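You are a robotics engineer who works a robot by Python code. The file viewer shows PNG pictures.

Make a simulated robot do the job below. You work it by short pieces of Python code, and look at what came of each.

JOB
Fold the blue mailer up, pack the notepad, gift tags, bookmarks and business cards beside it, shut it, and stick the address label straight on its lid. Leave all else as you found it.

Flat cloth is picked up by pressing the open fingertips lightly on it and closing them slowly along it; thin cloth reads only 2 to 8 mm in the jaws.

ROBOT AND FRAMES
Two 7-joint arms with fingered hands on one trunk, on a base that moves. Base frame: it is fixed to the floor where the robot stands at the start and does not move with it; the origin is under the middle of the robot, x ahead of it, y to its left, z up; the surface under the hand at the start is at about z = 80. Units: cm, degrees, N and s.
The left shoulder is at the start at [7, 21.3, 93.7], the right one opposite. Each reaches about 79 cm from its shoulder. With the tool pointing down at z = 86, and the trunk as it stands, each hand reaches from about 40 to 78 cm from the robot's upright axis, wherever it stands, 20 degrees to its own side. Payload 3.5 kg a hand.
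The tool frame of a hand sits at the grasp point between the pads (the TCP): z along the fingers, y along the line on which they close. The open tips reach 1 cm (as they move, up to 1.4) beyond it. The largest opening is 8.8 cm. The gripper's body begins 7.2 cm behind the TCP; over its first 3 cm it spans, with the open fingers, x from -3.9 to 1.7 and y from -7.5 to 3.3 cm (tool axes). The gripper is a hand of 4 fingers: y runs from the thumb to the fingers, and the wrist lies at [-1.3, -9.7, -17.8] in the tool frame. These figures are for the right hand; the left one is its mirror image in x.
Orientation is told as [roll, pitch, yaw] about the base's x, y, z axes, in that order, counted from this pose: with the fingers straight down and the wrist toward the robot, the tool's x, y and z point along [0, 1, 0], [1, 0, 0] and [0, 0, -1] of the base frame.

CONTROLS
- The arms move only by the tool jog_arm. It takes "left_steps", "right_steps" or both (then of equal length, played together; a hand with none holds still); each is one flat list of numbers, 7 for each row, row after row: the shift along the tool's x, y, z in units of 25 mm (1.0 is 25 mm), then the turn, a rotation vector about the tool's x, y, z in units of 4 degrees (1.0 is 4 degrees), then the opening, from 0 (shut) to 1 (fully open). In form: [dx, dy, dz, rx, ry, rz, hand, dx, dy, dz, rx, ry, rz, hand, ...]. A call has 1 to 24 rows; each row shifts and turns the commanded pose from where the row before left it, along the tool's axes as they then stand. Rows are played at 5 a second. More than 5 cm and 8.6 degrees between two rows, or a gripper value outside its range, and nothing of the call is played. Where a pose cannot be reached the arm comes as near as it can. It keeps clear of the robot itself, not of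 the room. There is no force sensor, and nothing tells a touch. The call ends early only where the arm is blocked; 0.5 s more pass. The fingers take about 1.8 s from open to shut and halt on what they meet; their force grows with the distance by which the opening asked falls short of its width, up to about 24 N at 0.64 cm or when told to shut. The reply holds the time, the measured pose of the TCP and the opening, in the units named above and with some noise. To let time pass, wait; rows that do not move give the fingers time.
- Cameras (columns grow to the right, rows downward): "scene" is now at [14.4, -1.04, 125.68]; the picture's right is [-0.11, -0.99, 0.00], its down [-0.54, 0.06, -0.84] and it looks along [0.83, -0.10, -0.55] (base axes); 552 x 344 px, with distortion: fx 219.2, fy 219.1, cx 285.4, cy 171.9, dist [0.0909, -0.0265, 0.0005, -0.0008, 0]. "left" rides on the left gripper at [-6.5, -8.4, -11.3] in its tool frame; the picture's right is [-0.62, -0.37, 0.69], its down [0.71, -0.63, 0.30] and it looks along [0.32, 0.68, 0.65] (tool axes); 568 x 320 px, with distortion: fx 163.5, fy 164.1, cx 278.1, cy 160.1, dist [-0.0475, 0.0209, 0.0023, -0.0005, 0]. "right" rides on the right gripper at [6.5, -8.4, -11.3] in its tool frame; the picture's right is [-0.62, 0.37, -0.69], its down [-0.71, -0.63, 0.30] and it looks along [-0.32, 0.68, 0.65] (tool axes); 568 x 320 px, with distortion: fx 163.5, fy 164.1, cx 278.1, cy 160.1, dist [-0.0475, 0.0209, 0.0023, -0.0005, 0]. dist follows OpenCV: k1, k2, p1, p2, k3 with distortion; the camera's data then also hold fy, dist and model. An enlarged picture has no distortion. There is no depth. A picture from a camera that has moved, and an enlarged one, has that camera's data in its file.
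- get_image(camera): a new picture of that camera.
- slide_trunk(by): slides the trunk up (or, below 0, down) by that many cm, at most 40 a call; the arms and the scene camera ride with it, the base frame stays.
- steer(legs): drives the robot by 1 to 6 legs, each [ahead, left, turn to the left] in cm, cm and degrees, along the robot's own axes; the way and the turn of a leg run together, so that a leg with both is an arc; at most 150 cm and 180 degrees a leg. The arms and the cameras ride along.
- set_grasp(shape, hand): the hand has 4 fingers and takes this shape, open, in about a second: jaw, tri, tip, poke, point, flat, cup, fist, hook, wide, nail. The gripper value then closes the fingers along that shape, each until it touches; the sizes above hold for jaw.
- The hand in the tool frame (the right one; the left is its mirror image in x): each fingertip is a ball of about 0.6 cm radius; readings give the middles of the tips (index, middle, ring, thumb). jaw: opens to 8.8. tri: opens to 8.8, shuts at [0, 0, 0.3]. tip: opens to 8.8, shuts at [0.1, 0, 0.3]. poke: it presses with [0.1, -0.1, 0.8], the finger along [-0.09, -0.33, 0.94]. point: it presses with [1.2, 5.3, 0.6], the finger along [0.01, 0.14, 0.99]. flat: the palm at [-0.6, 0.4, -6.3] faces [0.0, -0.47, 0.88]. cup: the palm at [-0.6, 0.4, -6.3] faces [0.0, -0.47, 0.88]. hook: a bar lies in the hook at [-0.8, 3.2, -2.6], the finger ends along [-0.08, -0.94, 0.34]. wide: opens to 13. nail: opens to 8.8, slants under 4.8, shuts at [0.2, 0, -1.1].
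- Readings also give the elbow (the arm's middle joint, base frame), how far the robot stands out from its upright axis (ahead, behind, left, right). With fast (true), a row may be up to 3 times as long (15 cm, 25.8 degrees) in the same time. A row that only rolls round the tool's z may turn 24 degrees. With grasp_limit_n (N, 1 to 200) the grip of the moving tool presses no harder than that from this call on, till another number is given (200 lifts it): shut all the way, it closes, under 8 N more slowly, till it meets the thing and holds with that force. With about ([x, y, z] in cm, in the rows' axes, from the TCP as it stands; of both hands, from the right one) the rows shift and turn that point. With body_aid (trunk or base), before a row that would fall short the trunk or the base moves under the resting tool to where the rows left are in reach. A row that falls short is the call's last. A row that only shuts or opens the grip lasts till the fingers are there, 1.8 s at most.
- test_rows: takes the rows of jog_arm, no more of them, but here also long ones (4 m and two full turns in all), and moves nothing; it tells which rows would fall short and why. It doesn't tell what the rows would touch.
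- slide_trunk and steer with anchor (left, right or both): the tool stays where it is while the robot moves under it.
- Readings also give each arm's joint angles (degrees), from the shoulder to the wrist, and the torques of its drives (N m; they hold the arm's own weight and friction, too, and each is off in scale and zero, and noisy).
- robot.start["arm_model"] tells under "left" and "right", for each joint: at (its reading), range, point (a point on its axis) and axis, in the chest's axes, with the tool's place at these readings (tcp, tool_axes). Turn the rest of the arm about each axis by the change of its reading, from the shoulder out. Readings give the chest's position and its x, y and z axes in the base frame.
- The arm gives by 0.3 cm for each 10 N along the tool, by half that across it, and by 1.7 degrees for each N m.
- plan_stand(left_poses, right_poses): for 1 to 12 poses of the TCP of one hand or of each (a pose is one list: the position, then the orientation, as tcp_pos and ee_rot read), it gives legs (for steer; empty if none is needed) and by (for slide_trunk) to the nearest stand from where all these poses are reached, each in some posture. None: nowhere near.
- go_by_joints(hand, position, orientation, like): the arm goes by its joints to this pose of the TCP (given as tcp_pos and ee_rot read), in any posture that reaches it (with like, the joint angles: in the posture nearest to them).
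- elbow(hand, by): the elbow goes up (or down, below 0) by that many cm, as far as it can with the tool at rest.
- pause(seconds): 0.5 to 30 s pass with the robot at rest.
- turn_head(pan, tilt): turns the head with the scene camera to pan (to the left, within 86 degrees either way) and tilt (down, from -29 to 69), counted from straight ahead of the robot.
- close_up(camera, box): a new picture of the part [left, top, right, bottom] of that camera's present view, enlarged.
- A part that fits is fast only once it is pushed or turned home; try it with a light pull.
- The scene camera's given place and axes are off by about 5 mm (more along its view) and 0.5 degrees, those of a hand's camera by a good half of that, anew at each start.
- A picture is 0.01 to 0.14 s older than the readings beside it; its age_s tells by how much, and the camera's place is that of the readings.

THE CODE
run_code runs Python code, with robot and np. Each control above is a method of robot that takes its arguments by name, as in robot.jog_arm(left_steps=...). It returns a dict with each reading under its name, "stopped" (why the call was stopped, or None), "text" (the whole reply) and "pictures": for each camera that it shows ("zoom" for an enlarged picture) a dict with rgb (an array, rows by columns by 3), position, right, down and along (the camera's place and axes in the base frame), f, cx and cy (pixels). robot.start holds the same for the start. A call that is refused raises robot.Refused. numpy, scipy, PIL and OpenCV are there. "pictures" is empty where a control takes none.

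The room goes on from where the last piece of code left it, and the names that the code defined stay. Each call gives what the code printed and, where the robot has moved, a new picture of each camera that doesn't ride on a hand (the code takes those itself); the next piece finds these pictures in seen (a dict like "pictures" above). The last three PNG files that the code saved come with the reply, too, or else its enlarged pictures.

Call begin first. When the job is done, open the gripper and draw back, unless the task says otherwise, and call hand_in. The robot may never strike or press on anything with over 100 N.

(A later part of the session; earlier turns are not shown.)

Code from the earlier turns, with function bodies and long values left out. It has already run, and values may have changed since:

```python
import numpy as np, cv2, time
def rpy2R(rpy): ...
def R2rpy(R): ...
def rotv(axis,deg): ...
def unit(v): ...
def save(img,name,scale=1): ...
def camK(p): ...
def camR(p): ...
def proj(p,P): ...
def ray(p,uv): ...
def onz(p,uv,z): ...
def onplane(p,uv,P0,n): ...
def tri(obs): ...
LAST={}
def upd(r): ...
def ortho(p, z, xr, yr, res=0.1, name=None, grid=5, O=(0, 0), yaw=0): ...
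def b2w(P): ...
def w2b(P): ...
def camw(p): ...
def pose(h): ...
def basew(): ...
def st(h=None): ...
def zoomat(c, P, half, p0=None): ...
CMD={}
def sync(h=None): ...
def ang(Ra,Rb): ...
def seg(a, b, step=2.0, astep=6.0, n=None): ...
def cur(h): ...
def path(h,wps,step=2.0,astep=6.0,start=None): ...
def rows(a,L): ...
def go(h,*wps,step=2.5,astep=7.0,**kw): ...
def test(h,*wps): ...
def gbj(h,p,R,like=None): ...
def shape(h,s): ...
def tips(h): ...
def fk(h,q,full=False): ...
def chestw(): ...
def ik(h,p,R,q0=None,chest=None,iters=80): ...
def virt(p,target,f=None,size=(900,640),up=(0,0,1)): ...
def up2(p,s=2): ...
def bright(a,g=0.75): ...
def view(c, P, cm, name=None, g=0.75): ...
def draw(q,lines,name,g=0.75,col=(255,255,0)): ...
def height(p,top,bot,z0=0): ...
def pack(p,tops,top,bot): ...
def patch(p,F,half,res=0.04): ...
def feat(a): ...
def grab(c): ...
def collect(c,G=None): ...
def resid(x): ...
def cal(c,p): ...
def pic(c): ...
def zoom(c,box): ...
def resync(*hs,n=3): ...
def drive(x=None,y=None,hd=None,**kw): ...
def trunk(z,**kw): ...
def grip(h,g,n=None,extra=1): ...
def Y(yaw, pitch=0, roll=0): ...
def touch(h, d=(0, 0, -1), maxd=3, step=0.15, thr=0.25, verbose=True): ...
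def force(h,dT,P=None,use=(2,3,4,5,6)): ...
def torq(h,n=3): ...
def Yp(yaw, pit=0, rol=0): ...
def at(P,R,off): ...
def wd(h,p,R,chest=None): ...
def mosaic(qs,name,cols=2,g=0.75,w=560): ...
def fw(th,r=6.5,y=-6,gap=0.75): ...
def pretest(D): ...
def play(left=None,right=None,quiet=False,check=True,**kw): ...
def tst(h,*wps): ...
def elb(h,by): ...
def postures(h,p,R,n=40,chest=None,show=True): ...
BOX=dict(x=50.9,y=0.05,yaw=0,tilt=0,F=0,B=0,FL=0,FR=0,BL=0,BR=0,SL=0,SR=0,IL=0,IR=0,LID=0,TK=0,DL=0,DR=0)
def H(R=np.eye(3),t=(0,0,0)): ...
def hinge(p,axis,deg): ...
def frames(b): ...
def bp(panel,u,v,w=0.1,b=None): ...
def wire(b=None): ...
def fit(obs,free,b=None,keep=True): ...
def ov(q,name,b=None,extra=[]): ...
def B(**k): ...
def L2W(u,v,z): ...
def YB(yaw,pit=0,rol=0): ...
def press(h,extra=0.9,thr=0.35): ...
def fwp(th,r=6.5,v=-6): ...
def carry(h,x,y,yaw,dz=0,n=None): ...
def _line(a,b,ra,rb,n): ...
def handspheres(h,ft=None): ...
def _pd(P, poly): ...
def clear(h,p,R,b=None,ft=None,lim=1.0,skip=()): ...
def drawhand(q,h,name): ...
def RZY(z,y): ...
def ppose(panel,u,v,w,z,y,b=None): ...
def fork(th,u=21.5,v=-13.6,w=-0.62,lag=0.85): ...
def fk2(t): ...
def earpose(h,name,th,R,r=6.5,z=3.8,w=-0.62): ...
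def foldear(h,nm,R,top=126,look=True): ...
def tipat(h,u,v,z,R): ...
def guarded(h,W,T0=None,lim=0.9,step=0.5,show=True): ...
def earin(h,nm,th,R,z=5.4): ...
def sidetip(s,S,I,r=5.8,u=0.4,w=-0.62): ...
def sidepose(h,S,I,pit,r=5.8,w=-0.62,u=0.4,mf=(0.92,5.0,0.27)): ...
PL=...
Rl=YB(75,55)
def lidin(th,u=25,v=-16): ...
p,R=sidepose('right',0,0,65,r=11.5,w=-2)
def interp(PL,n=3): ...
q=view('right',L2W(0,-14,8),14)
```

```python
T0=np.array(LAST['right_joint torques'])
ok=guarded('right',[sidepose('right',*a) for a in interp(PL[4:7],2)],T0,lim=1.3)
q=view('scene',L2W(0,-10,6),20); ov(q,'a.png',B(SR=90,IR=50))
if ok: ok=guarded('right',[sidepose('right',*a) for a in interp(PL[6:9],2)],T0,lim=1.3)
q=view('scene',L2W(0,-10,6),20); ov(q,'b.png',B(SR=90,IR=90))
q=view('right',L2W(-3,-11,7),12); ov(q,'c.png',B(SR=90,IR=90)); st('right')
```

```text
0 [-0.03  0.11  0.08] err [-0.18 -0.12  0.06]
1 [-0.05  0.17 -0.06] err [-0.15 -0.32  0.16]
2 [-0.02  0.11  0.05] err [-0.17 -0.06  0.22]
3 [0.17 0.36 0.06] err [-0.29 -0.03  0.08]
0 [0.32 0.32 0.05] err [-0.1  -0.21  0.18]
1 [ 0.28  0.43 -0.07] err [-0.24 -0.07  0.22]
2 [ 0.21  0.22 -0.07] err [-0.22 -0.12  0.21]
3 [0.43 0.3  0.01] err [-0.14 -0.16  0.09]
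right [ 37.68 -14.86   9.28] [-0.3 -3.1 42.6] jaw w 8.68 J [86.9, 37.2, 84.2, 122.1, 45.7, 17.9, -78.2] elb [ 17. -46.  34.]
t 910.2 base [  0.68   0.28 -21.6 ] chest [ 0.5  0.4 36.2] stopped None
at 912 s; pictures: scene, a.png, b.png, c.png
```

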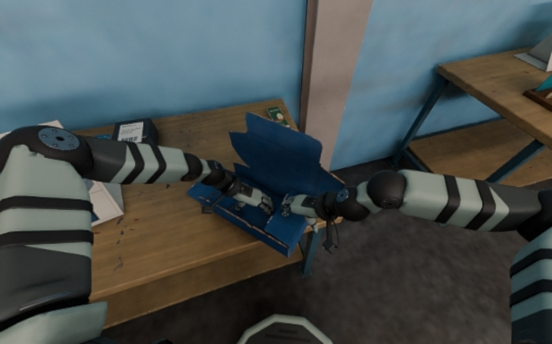

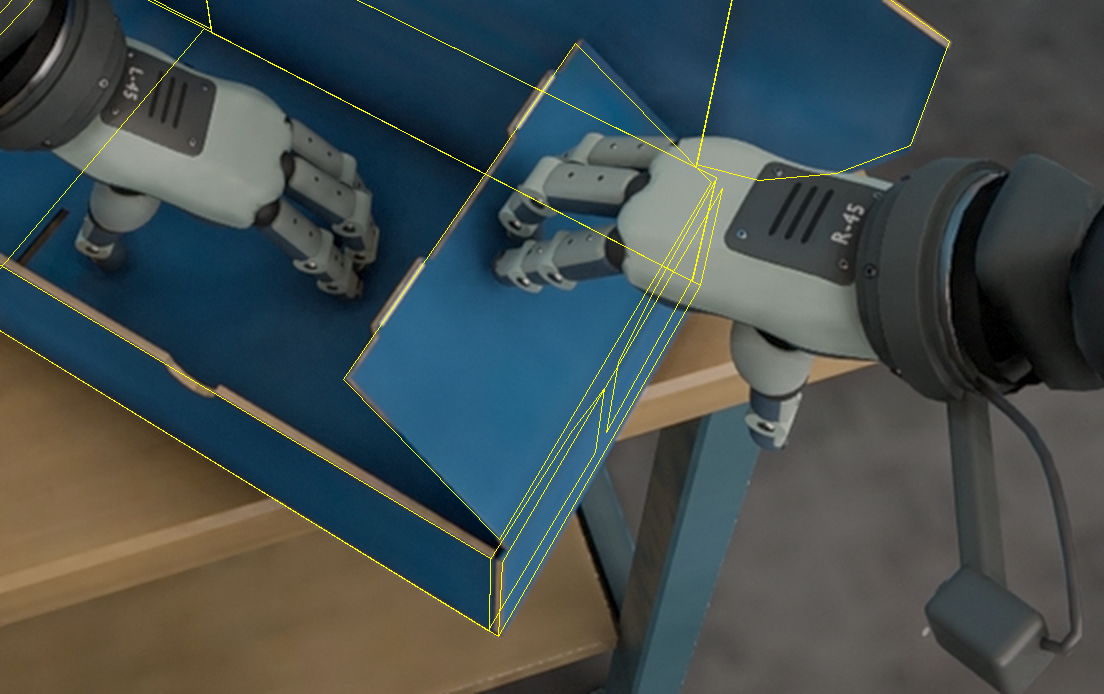

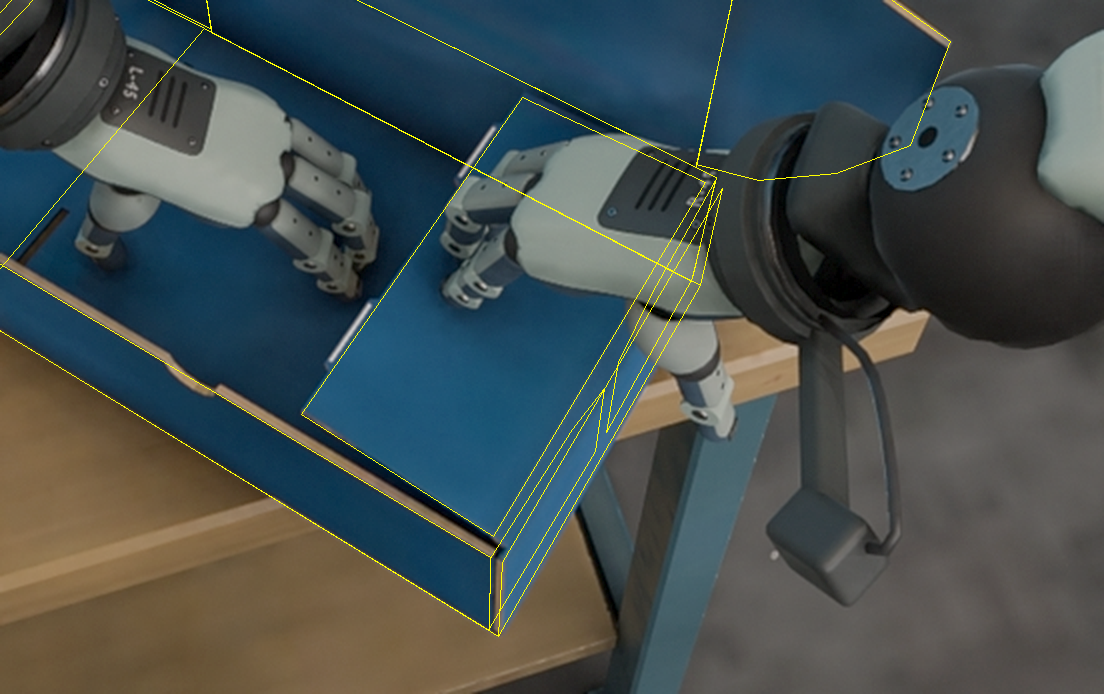

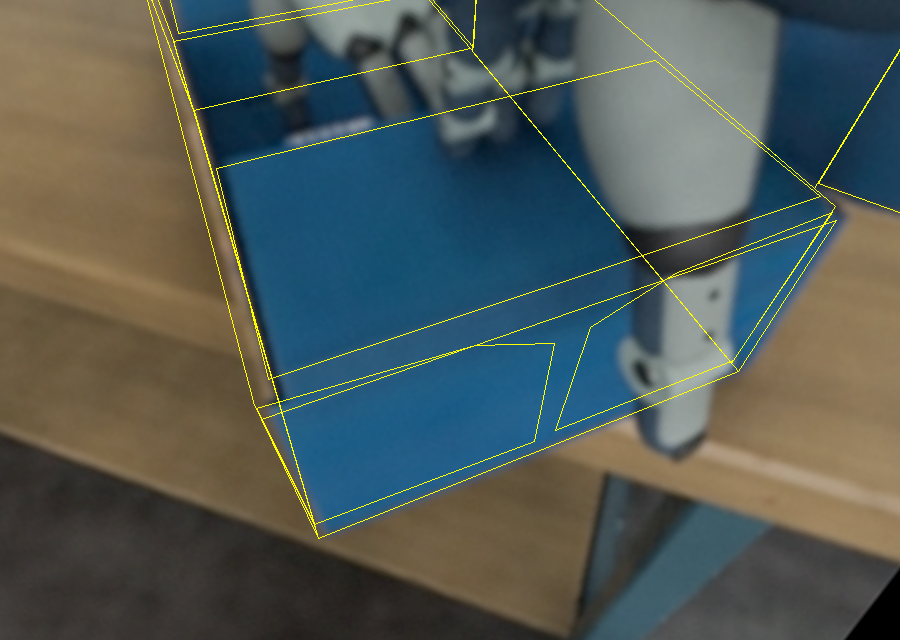

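```python
def pinchpose(h,I,r=5.5,slack=0.0,u=0.4):
    s=1 if h=='left' else -1; R=YB(-90*s,0)
    Pf=sidetip(s,90,I,r,u); l=rotv([0,0,1],-BOX['yaw'])@(Pf-[BOX['x'],BOX['y'],0])
    vt=s*(13.32+slack); D=abs(l[1]-vt); g=np.clip((D-1.1)/8.9,0,1)
    return L2W(u-0.92,(l[1]+vt)/2,l[2]+0.33),R,g
for I in(90,105,120,135,150,165,180): print(I,pinchpose('right',I)[0],pinchpose('right',I)[2])
T0=np.array(LAST['right_joint torques'])
ok=guarded('right',[pinchpose('right',I,slack=sl) for I,sl in((96,2),(104,1.2),(112,.6),(120,.3),(128,.1),(136,0),(143,0),(150,0))],T0,lim=1.3,step=0.3)
print(LAST['right_fingertips'],LAST['right_grip_width'])
q=view('scene',L2W(0,-10,6),20); ov(q,'a.png',B(SR=90,IR=150))
q=view('right',L2W(-3,-11,5),12); ov(q,'b.png',B(SR=90,IR=150))
q=view('left',L2W(0,-11,3),10); ov(q,'c.png',B(SR=90,IR=150)); st('right')
```

```text
90 [ 38.79 -13.81   9.52] 0.63884105898306
105 [ 38.81 -13.79   7.99] 0.6464746549771538
120 [ 38.7 -13.9   6.5] 0.6107820273979739
135 [ 38.45 -14.13   5.16] 0.5345289668527368
150 [ 38.08 -14.47   4.03] 0.42317741030966866
165 [ 37.63 -14.88   3.21] 0.2845086777630388
180 [ 37.12 -15.35   2.73] 0.12808988764044985
0 [-0.1 -0.1 -0.1] err [-0.18 -0.24  0.12]
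1 [-0.09  0.05 -0.08] err [-0.31 -0.16  0.06]
2 [ 0.09 -0.02 -0.02] err [-0.21 -0.12  0.07]
3 [ 0.03  0.01 -0.09] err [-0.13 -0.19  0.14]
4 [ 0.06 -0.02 -0.08] err [-0.09 -0.05  0.07]
5 [ 0.2  -0.01 -0.02] err [-0.15 -0.11  0.08]
6 [ 0.14 -0.03 -0.12] err [-0.1  -0.15  0.08]
7 [-0.04 -0.08 -0.1 ] err [-0.21 -0.25  0.17]
[[0.51, 2.3, 0.37], [-0.82, 2.42, 0.28], [-2.19, 2.21, -0.03], [0.01, -2.06, 0.2]] 3.3
right [ 37.87 -14.72   4.2 ] [-0.2  0.1 42.7] jaw w 3.3 J [82.7, 33.5, 79.0, 116.1, 41.6, 20.4, -83.3] elb [ 18. -45.  32.]
t 929.0 base [  0.68   0.28 -21.6 ] chest [ 0.5  0.5 36.1] stopped None
at 933 s; pictures: scene, a.png, b.png, c.png
```

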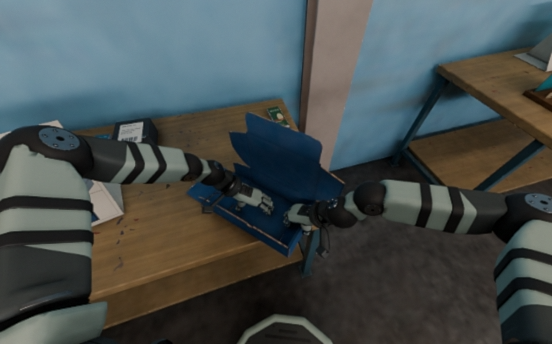

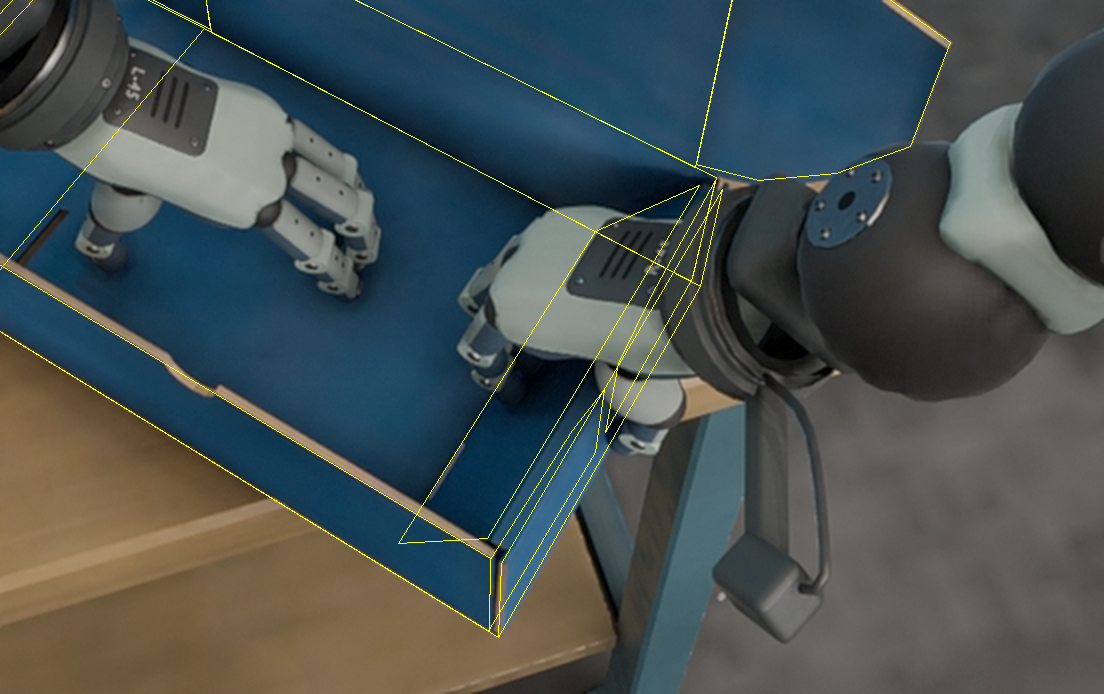

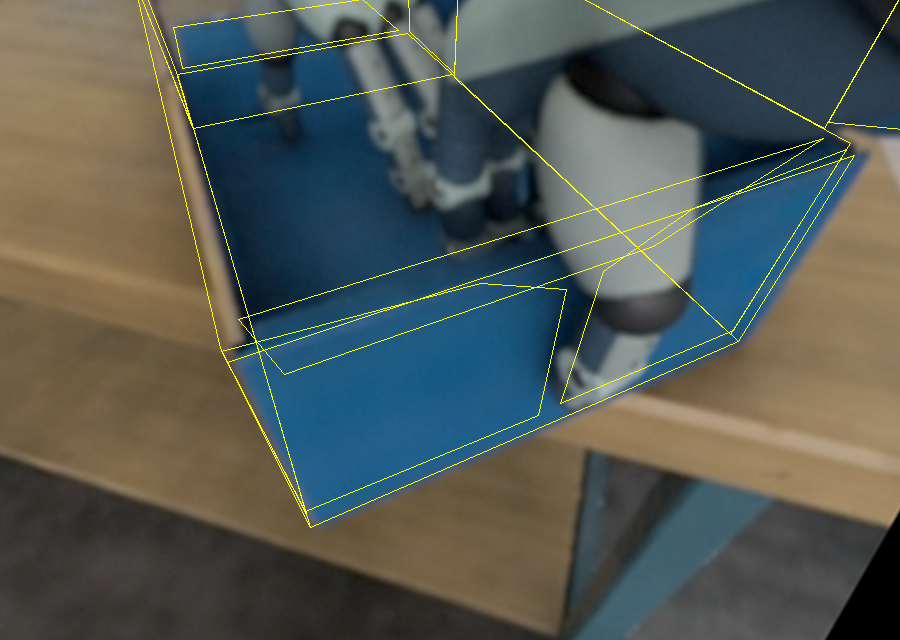

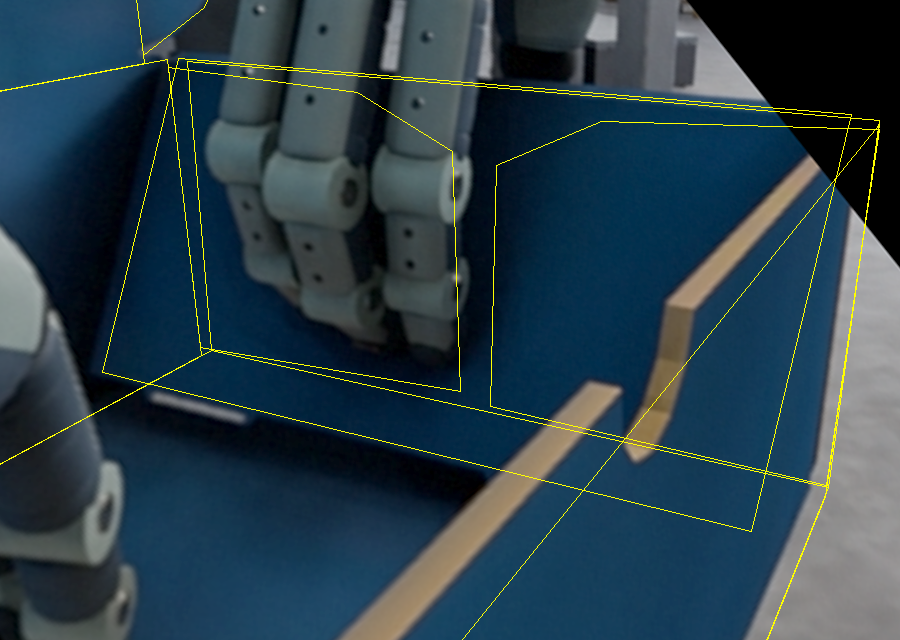

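```python
ok=guarded('right',[pinchpose('right',I,r=5.3) for I in(156,162,168,174,180)],T0,lim=1.3,step=0.3)
print(LAST['right_fingertips'],LAST['right_grip_width'])
q=view('left',L2W(2,-11,2),7); save(bright(q['rgb'],.55),'a.png')
grip('right',0,n=200,extra=3)
print(LAST['right_fingertips'],LAST['right_grip_width'],tips('right'))
q=view('left',L2W(2,-11,2),7); save(bright(q['rgb'],.55),'b.png')
q=view('scene',L2W(0,-10,6),16); save(bright(q['rgb'],.55),'c.png')
```

```text
0 [ 0.16 -0.06 -0.06] err [-0.09 -0.13  0.21]
1 [ 0.16 -0.21  0.06] err [-0.19  0.    0.12]
2 [ 0.79 -0.15 -0.07] err [-0.16 -0.01  0.22]
3 [ 1.5  -0.16 -0.1 ] err [-0.01  0.13  0.38]
GUARD
[[0.5, 1.8, 0.27], [-0.92, 1.75, 0.3], [-2.3, 1.66, 0.06], [-0.03, -1.3, 0.1]] 2.21
right w 2.02
[[0.44, 1.57, 0.31], [-0.95, 1.65, 0.29], [-2.26, 1.6, -0.01], [0.02, -1.28, 0.09]] 2.02 [[ 38.14 -13.65   3.2 ]
 [ 39.15 -14.61   3.23]
 [ 40.   -15.6    3.53]
 [ 36.34 -15.9    3.4 ]]
at 947 s; pictures: scene, a.png, b.png, c.png
```

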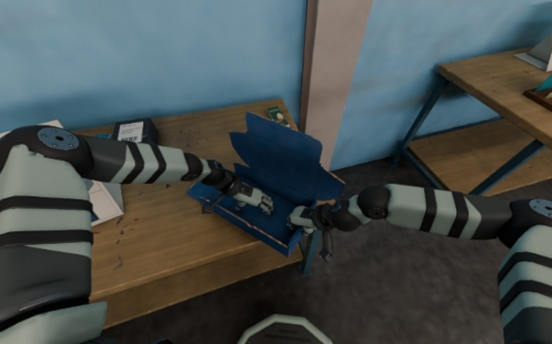

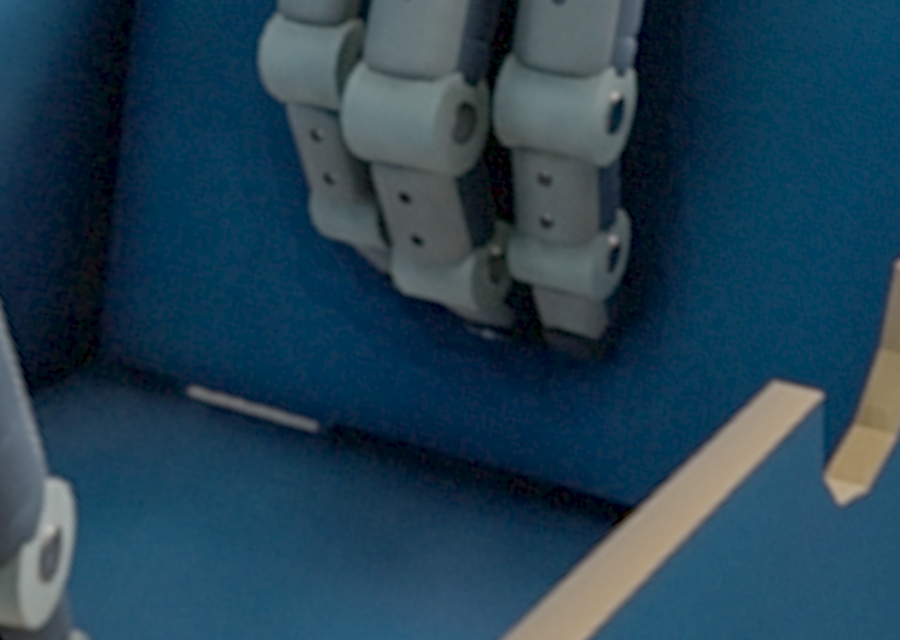

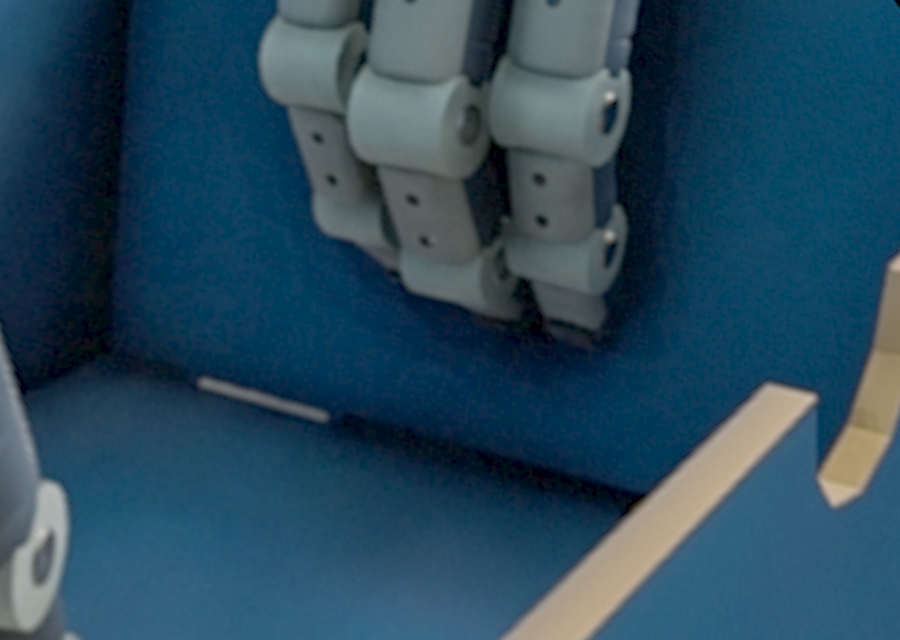

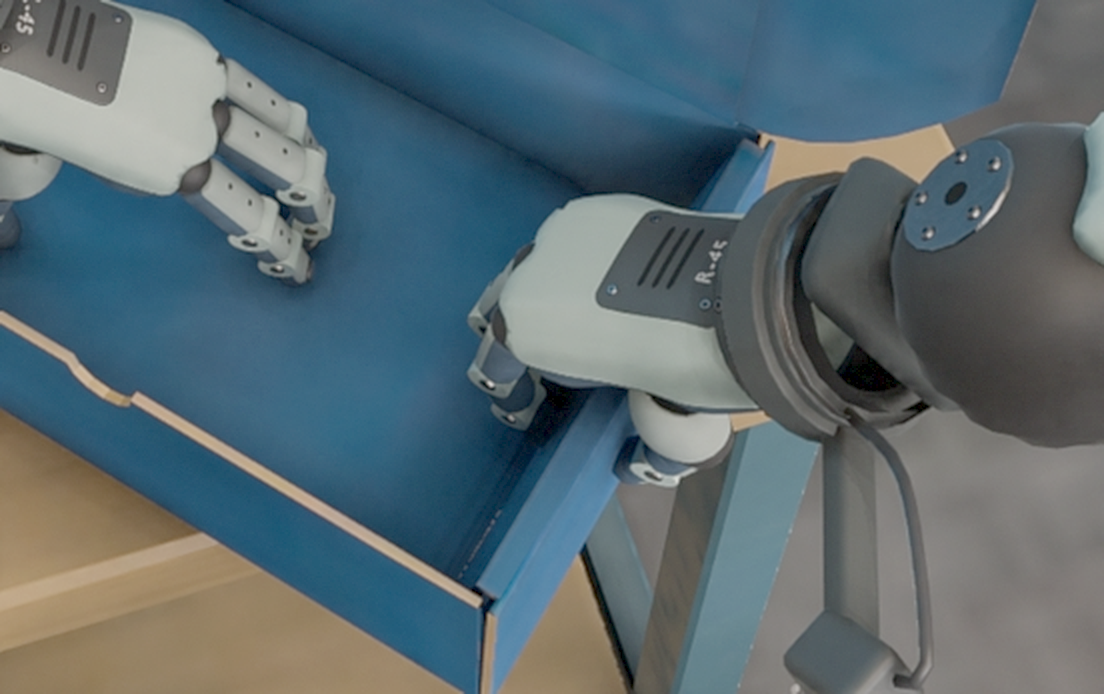

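```python
print(LAST['right_joint torques'],T0)
grip('right',0.27)
print(LAST['right_joint torques'],pose('right')[0]-CMD['right'][0])
go('right',(CMD['right'][0]+[0,0,1.2],),step=0.4)
q=view('left',L2W(2,-11,4),8); save(bright(q['rgb'],.55),'a.png')
grip('right',0,n=200,extra=3)
print(LAST['right_fingertips'],LAST['right_joint torques'])
q=view('left',L2W(2,-11,4),8); save(bright(q['rgb'],.55),'b.png')
q=view('right',L2W(-3,-12,7),8); save(bright(q['rgb'],.55),'c.png')
```

```text
[10.58, 3.62, 2.69, 0.43, 0.85, -0.05, 0.06] [13.33  0.16  5.83  0.58 -0.42  0.03  0.09]
right w 2.4
[12.02, 1.57, 5.01, 0.98, 0.03, -0.02, 0.05] [-0.16 -0.03  0.12]
right at [ 36.94 -15.31   4.17] err [-0.38 -0.14 -0.11] aerr 0.3 w 2.39 J [82.4, 35.7, 79.6, 118.3, 42.3, 20.6, -83.5] T [1.07, -0.05, -0.09, 0.06]
right w 1.58
[[0.49, 1.57, 0.2], [-0.88, 1.65, 0.14], [-2.38, 1.52, -0.13], [0.0, -0.76, 0.09]] [14.69, -0.25, 8.3, 0.76, -1.18, 0.08, 0.23]
at 960 s; pictures: scene, a.png, b.png, c.png
```

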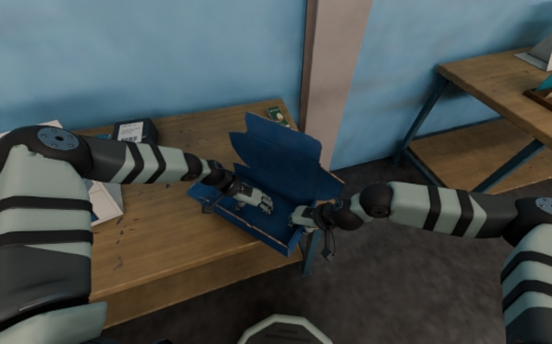

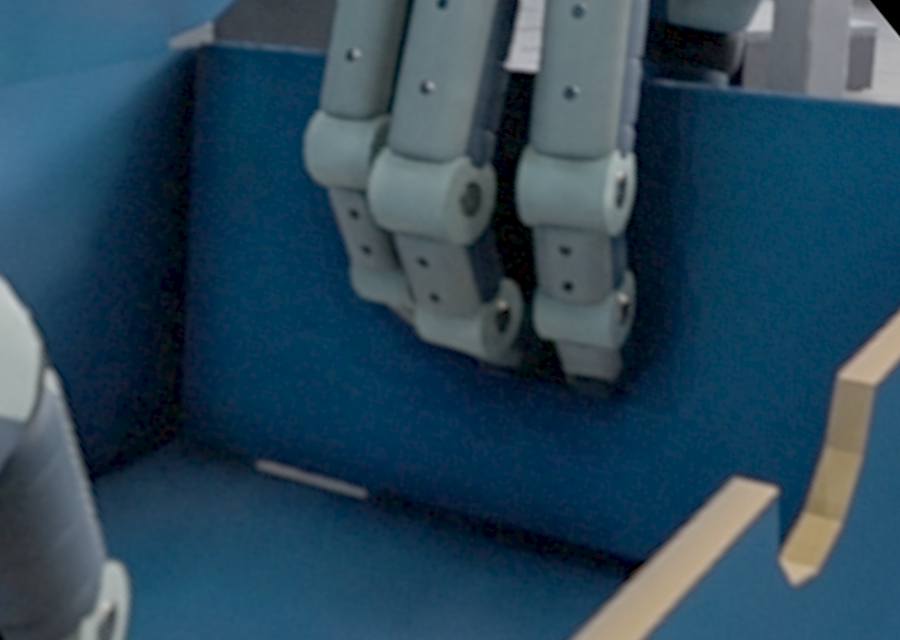

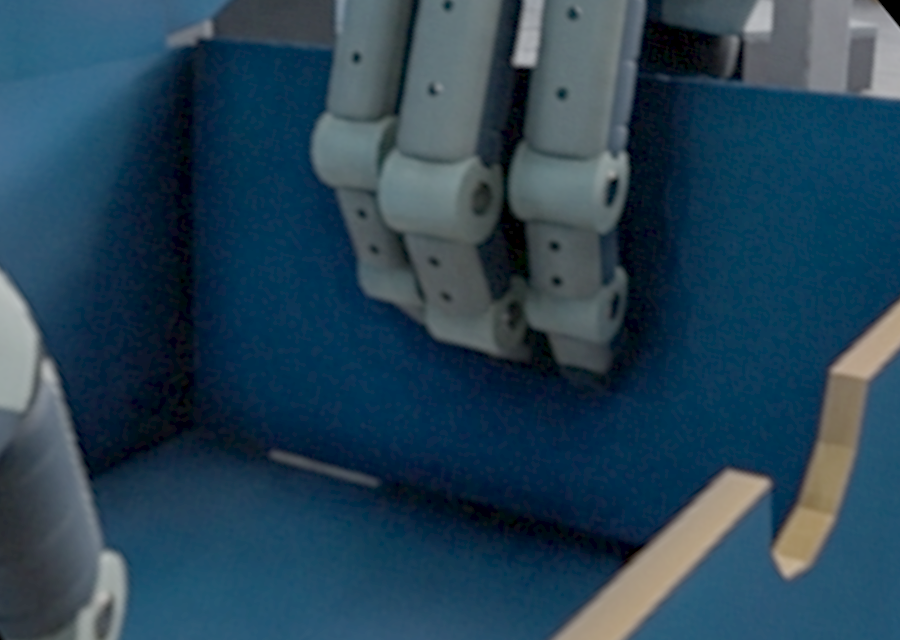

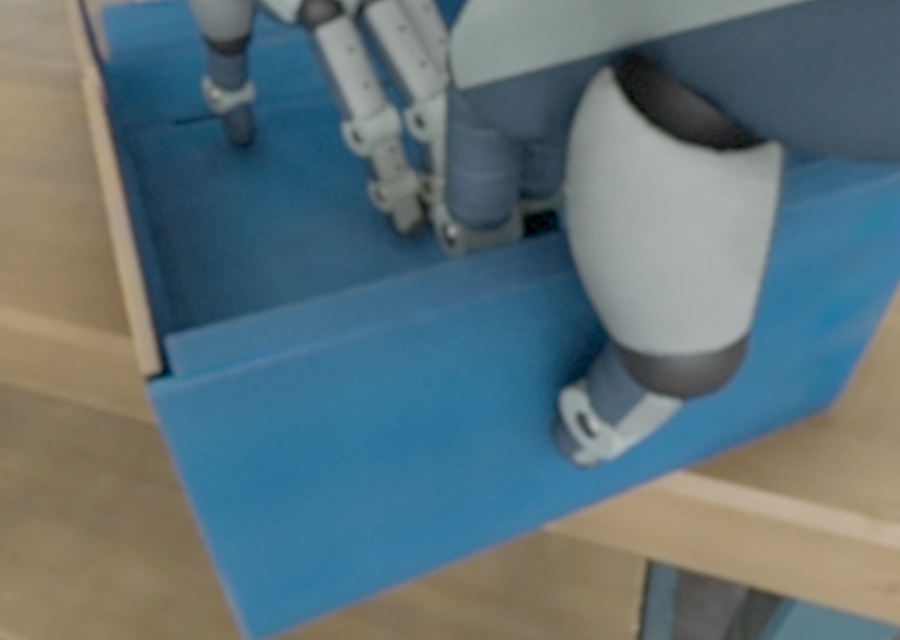

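```python
def W2L(P): return (np.array(P)-[BOX['x'],BOX['y'],0])@rotv([0,0,1],BOX['yaw'])
q=view('left',L2W(2,-11,4),8)
print(W2L(onz(q,[(269,456),(378,485),(190,432)],0.3)))
print(W2L(tips('right')))
draw(q,[[L2W(u,v,0.2) for u,v in((2.8,-11.65),(6.1,-11.65),(6.1,-12.2),(2.8,-12.2),(2.8,-11.65))]]+wire(B(SR=90,IR=180)),'a.png',g=.55)
q=view('scene',L2W(-4,-11,3),8); 
draw(q,[[L2W(-u,v,0.2) for u,v in((2.8,-11.65),(6.1,-11.65),(6.1,-12.2),(2.8,-12.2),(2.8,-11.65))]],'b.png',g=.55)
```

```text
[[  6.42 -11.22   0.3 ]
 [  3.76 -11.22   0.3 ]
 [  8.61 -11.34   0.3 ]]
[[ -0.93 -10.83   3.91]
 [  0.44 -10.74   3.98]
 [  1.94 -10.87   4.25]
 [ -0.43 -13.16   4.03]]
at 964 s; pictures: a.png, b.png
```

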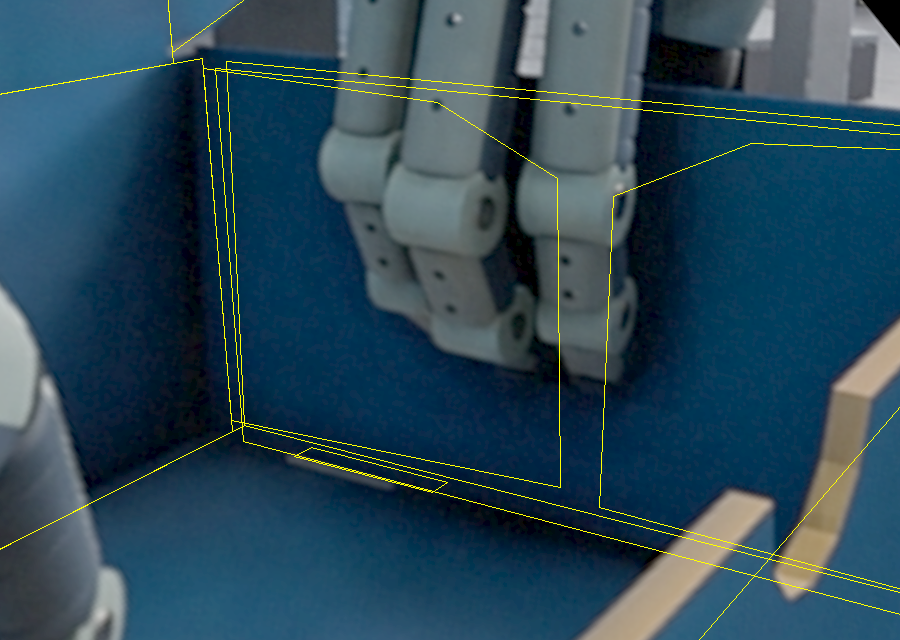

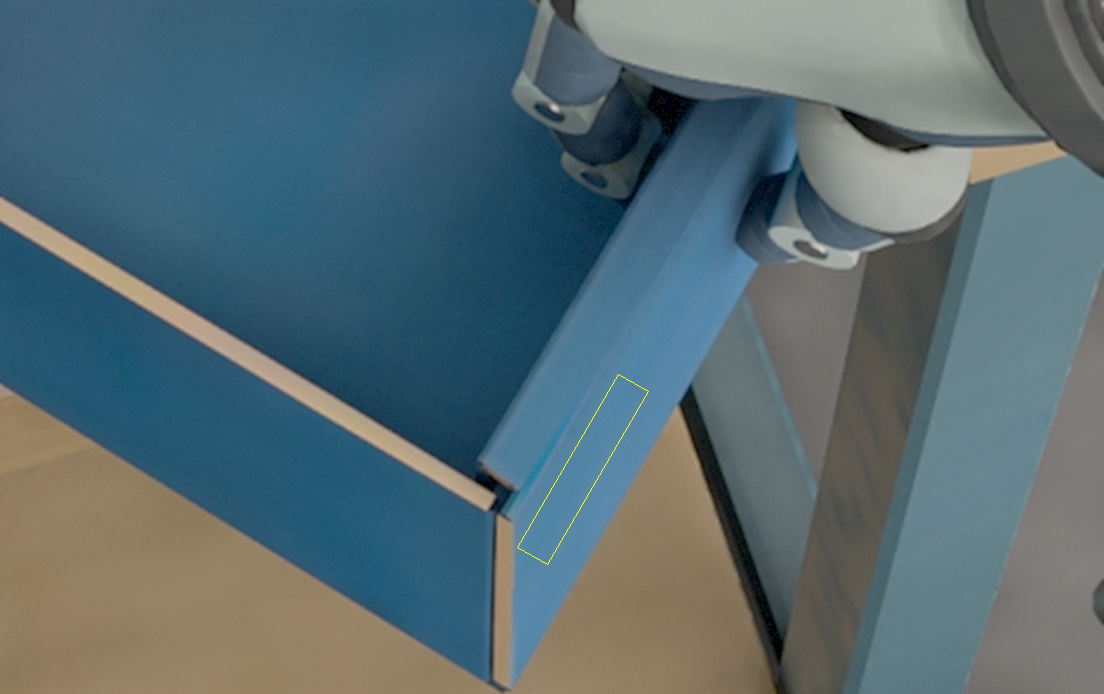

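```python
dv=L2W(0,-1,0)-L2W(0,0,0); p0=CMD['right'][0].copy(); qs=[]
for k in (0.25,0.5,0.75,1.0):
    go('right',(p0+dv*k,),step=0.15,quiet=True)
    print(k,W2L(tips('right'))[:,1],LAST['right_fingertips'][1],LAST['right_fingertips'][3],(np.array(LAST['right_joint torques'])-T0)[4:],W2L(pose('left')[0]))
    qs.append(view('left',L2W(4,-11,1),4))
mosaic(qs,'a.png',g=.55)
```

```text
0.25 [-11.3  -11.18 -11.29 -12.97] [-0.87, 1.28, 0.12] [-0.04, -0.51, 0.14] [-0.84  0.03  0.1 ] [-1.19  4.39  1.05]
0.5 [-11.4  -11.48 -11.44 -13.07] [-0.89, 1.14, 0.22] [0.0, -0.44, 0.18] [-0.2   0.03  0.01] [-1.18  4.38  1.02]
0.75 [-11.45 -11.54 -11.39 -13.12] [-0.89, 1.14, 0.22] [0.0, -0.44, 0.18] [ 0.45 -0.02  0.03] [-1.18  4.41  1.03]
1.0 [-11.4  -11.46 -11.42 -13.08] [-0.85, 1.3, 0.17] [0.0, -0.32, 0.26] [ 0.83 -0.19 -0.08] [-1.16  4.37  1.03]
at 978 s; pictures: scene, a.png
```

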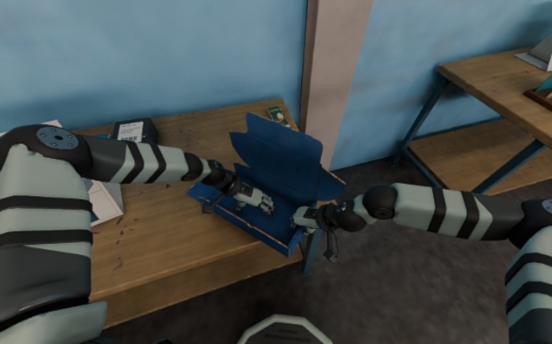

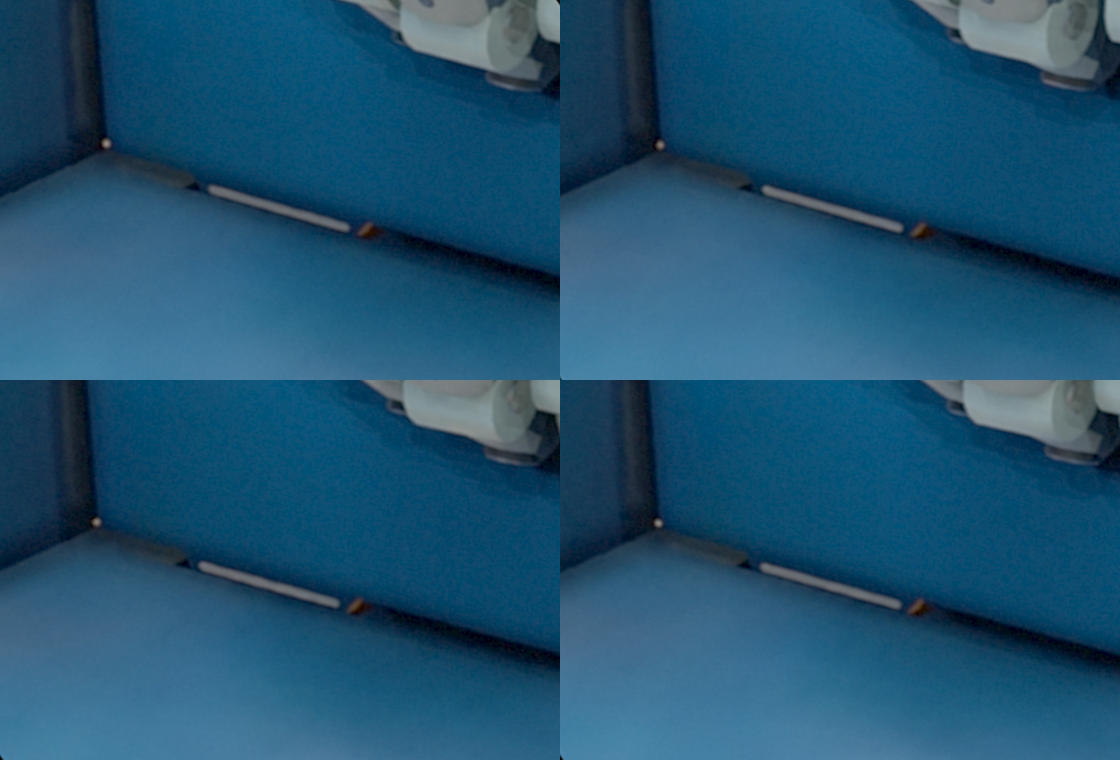

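```python
go('right',(p0+dv*0.4,),step=0.2); grip('right',0.5)
go('right',(CMD['right'][0]+[0,0,7],),step=1.5)
go('right',(L2W(1,-26,9),YB(90,20)))
q=view('left',L2W(2,-11,4),8); save(bright(q['rgb'],.55),'a.png')
q=view('scene',L2W(0,-9,4),16); ov(q,'b.png',B(SR=90,IR=180,B=90))
q=view('right',L2W(0,-12,4),12); save(bright(q['rgb'],.55),'c.png')
```

```text
right at [ 36.84 -15.49   4.27] err [-0.19 -0.05 -0.01] aerr 0.3 w 0.89 J [82.8, 36.3, 79.2, 118.7, 42.1, 20.1, -83.6] T [0.71, -1.25, 0.27, 0.15]
right w 4.43
right at [ 36.84 -15.45  11.39] err [-0.19 -0.01  0.11] aerr 0.1 w 4.43 J [92.4, 36.7, 84.2, 123.8, 50.5, 14.1, -72.2] T [-0.77, -0.54, 0.04, 0.05]
right at [ 27.73 -25.93   9.04] err [-0.27 -0.1   0.04] aerr 0.3 w 4.43 J [77.7, 82.5, 76.2, 136.3, 17.8, 0.2, -113.8] T [1.78, -0.76, -0.2, 0.11]
at 995 s; pictures: scene, a.png, b.png, c.png
```

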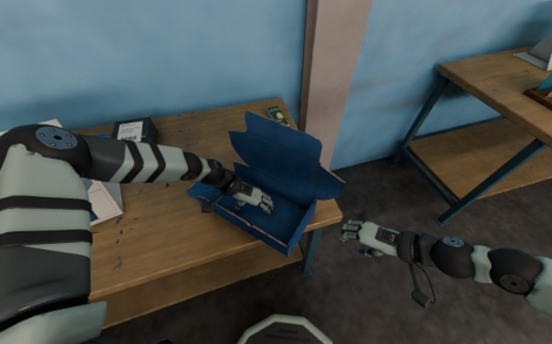

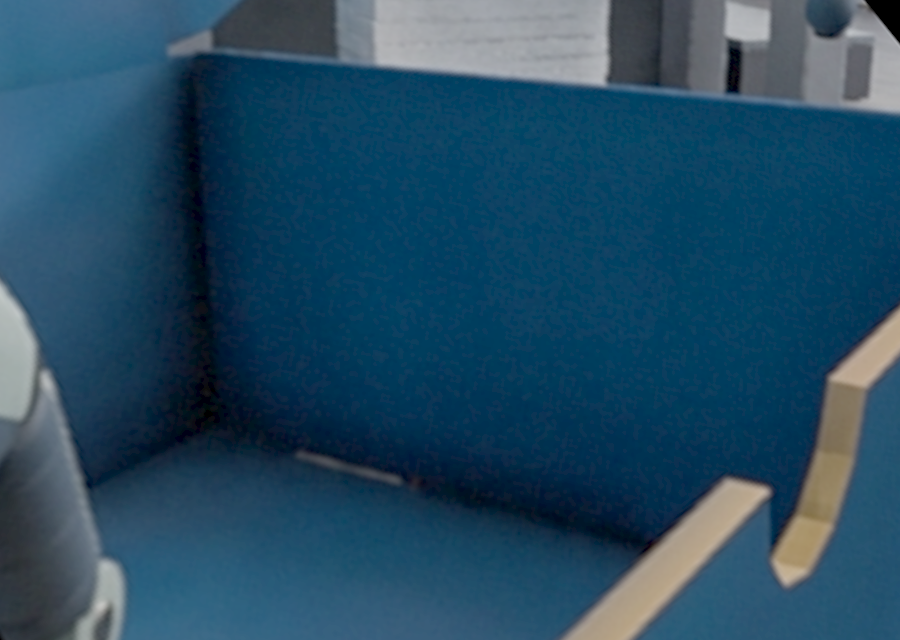

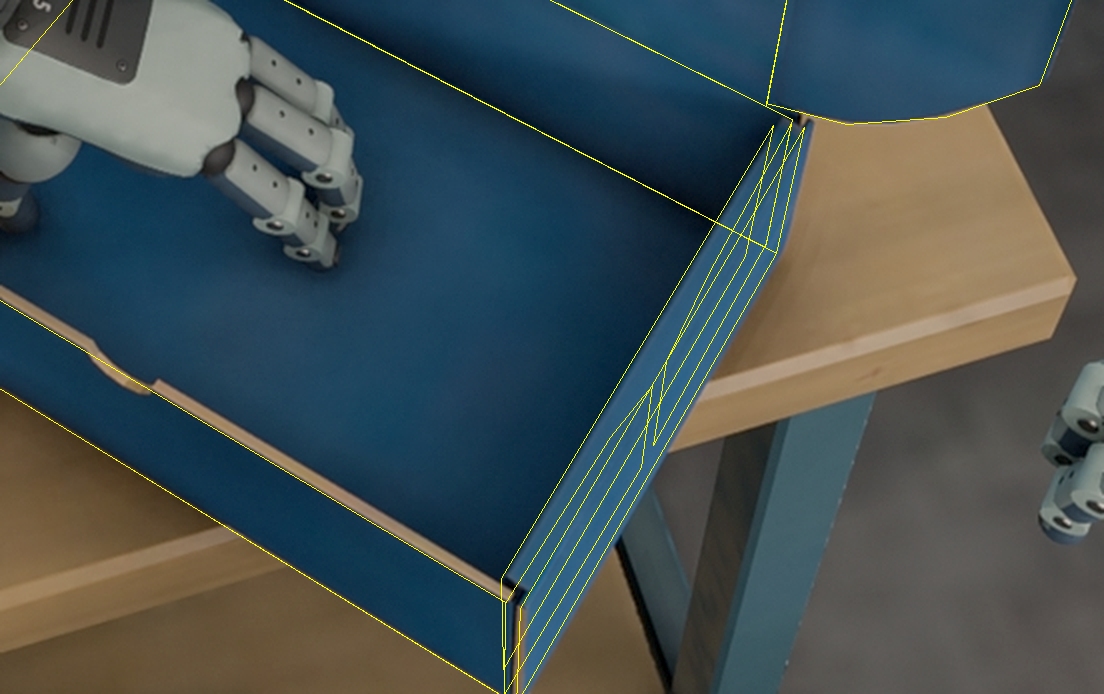

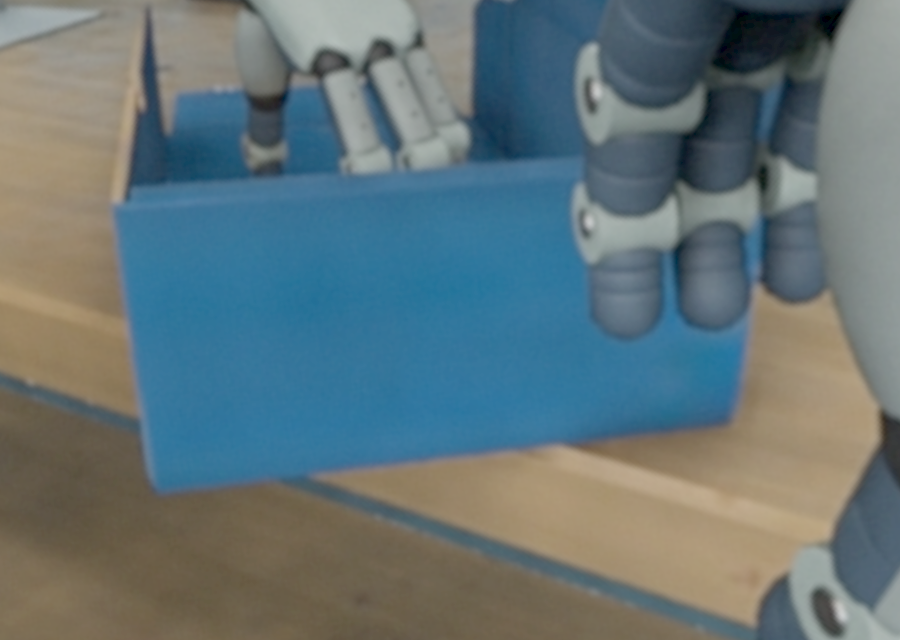

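```python
BOX.update(SR=90,IR=180,B=90,F=90,FR=90,BR=90)
go('left',(CMD['left'][0]+[0,0,11],),(L2W(-8,22,18),YB(-40)))
go('right',(L2W(-0.9,-12.2,12),YB(90,0),0.45),(L2W(-0.9,-12.2,5.5),))
grip('right',0,n=12,extra=2)
st()
L=carry('right',48,-3,-5,0.2); print(pretest({'right':L}))
play(right=L); BOX.update(x=48,y=-3,yaw=-5)
q=view('scene',L2W(0,0,6),34); ov(q,'a.png')
```

```text
left at [57.21 13.62 17.91] err [ 0.01  0.3  -0.09] aerr 0.4 w 8.05 J [145.9, 57.2, 17.1, 95.9, 25.9, -42.8, -106.9] T [-2.9, -0.84, -0.08, 0.02]
right at [ 36.72 -15.23   5.75] err [-0.13 -0.16  0.25] aerr 0.3 w 4.02 J [85.2, 36.0, 77.4, 120.4, 41.4, 20.6, -81.5] T [1.04, -0.57, -0.01, 0.12]
right w 0.51
left [57.25 13.65 17.88] [  0.1  -0.2 -87.4] jaw w 8.05 J [144.4, 57.1, 16.7, 96.3, 24.5, -41.4, -107.1] elb [35. 36. 49.]
right [ 36.72 -15.21   5.74] [-0.2  0.2 42.9] jaw w 0.51 J [85.2, 36.0, 77.4, 120.4, 41.4, 20.6, -81.6] elb [ 17. -45.  34.]
t 1007.0 base [  0.68   0.28 -21.6 ] chest [ 0.7  0.3 36.9] stopped None
(True, 'every row is in reach (of 24)')
right at [ 45.93 -15.14   5.83] err [-0.11 -0.06  0.13] aerr 0.2 w 0.35 J [90.4, 15.5, 71.6, 76.1, 43.0, -29.3, -126.5] T [-0.56, -0.44, -0.23, 0.07]
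at 1017 s; pictures: scene, a.png
```

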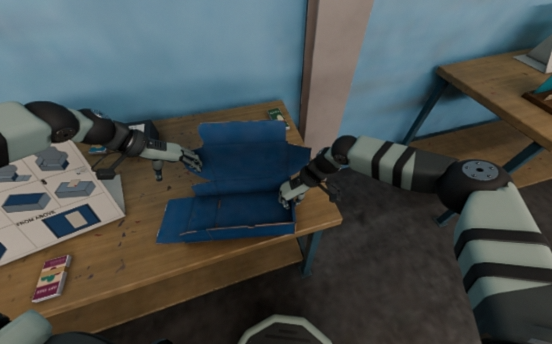

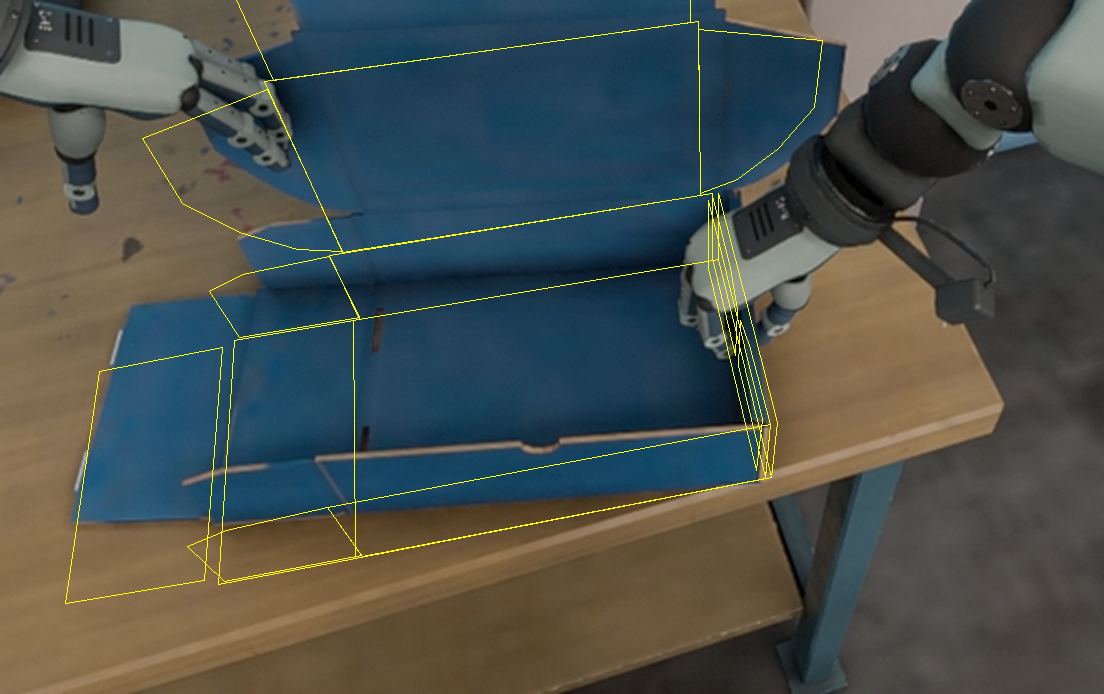

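```python
go('left',([50,24,20],Y(-60)),([48,24,20],Y(-40)))
grip('right',0.5)
go('right',(CMD['right'][0]+[0,0,7],),(CMD['right'][0]+[-8,-8,12],Y(50)),step=1.5)
q=view('scene',L2W(0,0,6),34); ov(q,'a.png'); st()
```

```text
left at [48.19 24.08 19.85] err [ 0.19  0.08 -0.15] aerr 0.5 w 8.05 J [144.0, 108.0, 67.2, 128.2, 85.0, -2.7, -83.7] T [-0.65, -0.94, 0.0, 0.05]
right w 4.28
right at [ 37.68 -23.33  17.92] err [-0.36 -0.25  0.22] aerr 0.4 w 4.3 J [104.1, 48.0, 82.3, 117.9, 50.9, -8.9, -86.0] T [-1.72, -0.55, -0.08, 0.02]
left [48.12 24.07 20.03] [ -0.3  -0.3 -40.3] jaw w 8.05 J [138.4, 106.8, 72.1, 128.2, 83.4, -4.0, -83.1] elb [22. 46. 32.]
right [ 37.68 -23.33  17.92] [ 0.   0.4 49.8] jaw w 4.3 J [104.1, 48.0, 82.3, 117.9, 50.9, -8.9, -86.0] elb [ 11. -48.  42.]
t 1028.6 base [  0.68   0.28 -21.6 ] chest [ 0.8  0.5 36.7] stopped None
at 1030 s; pictures: scene, a.png
```

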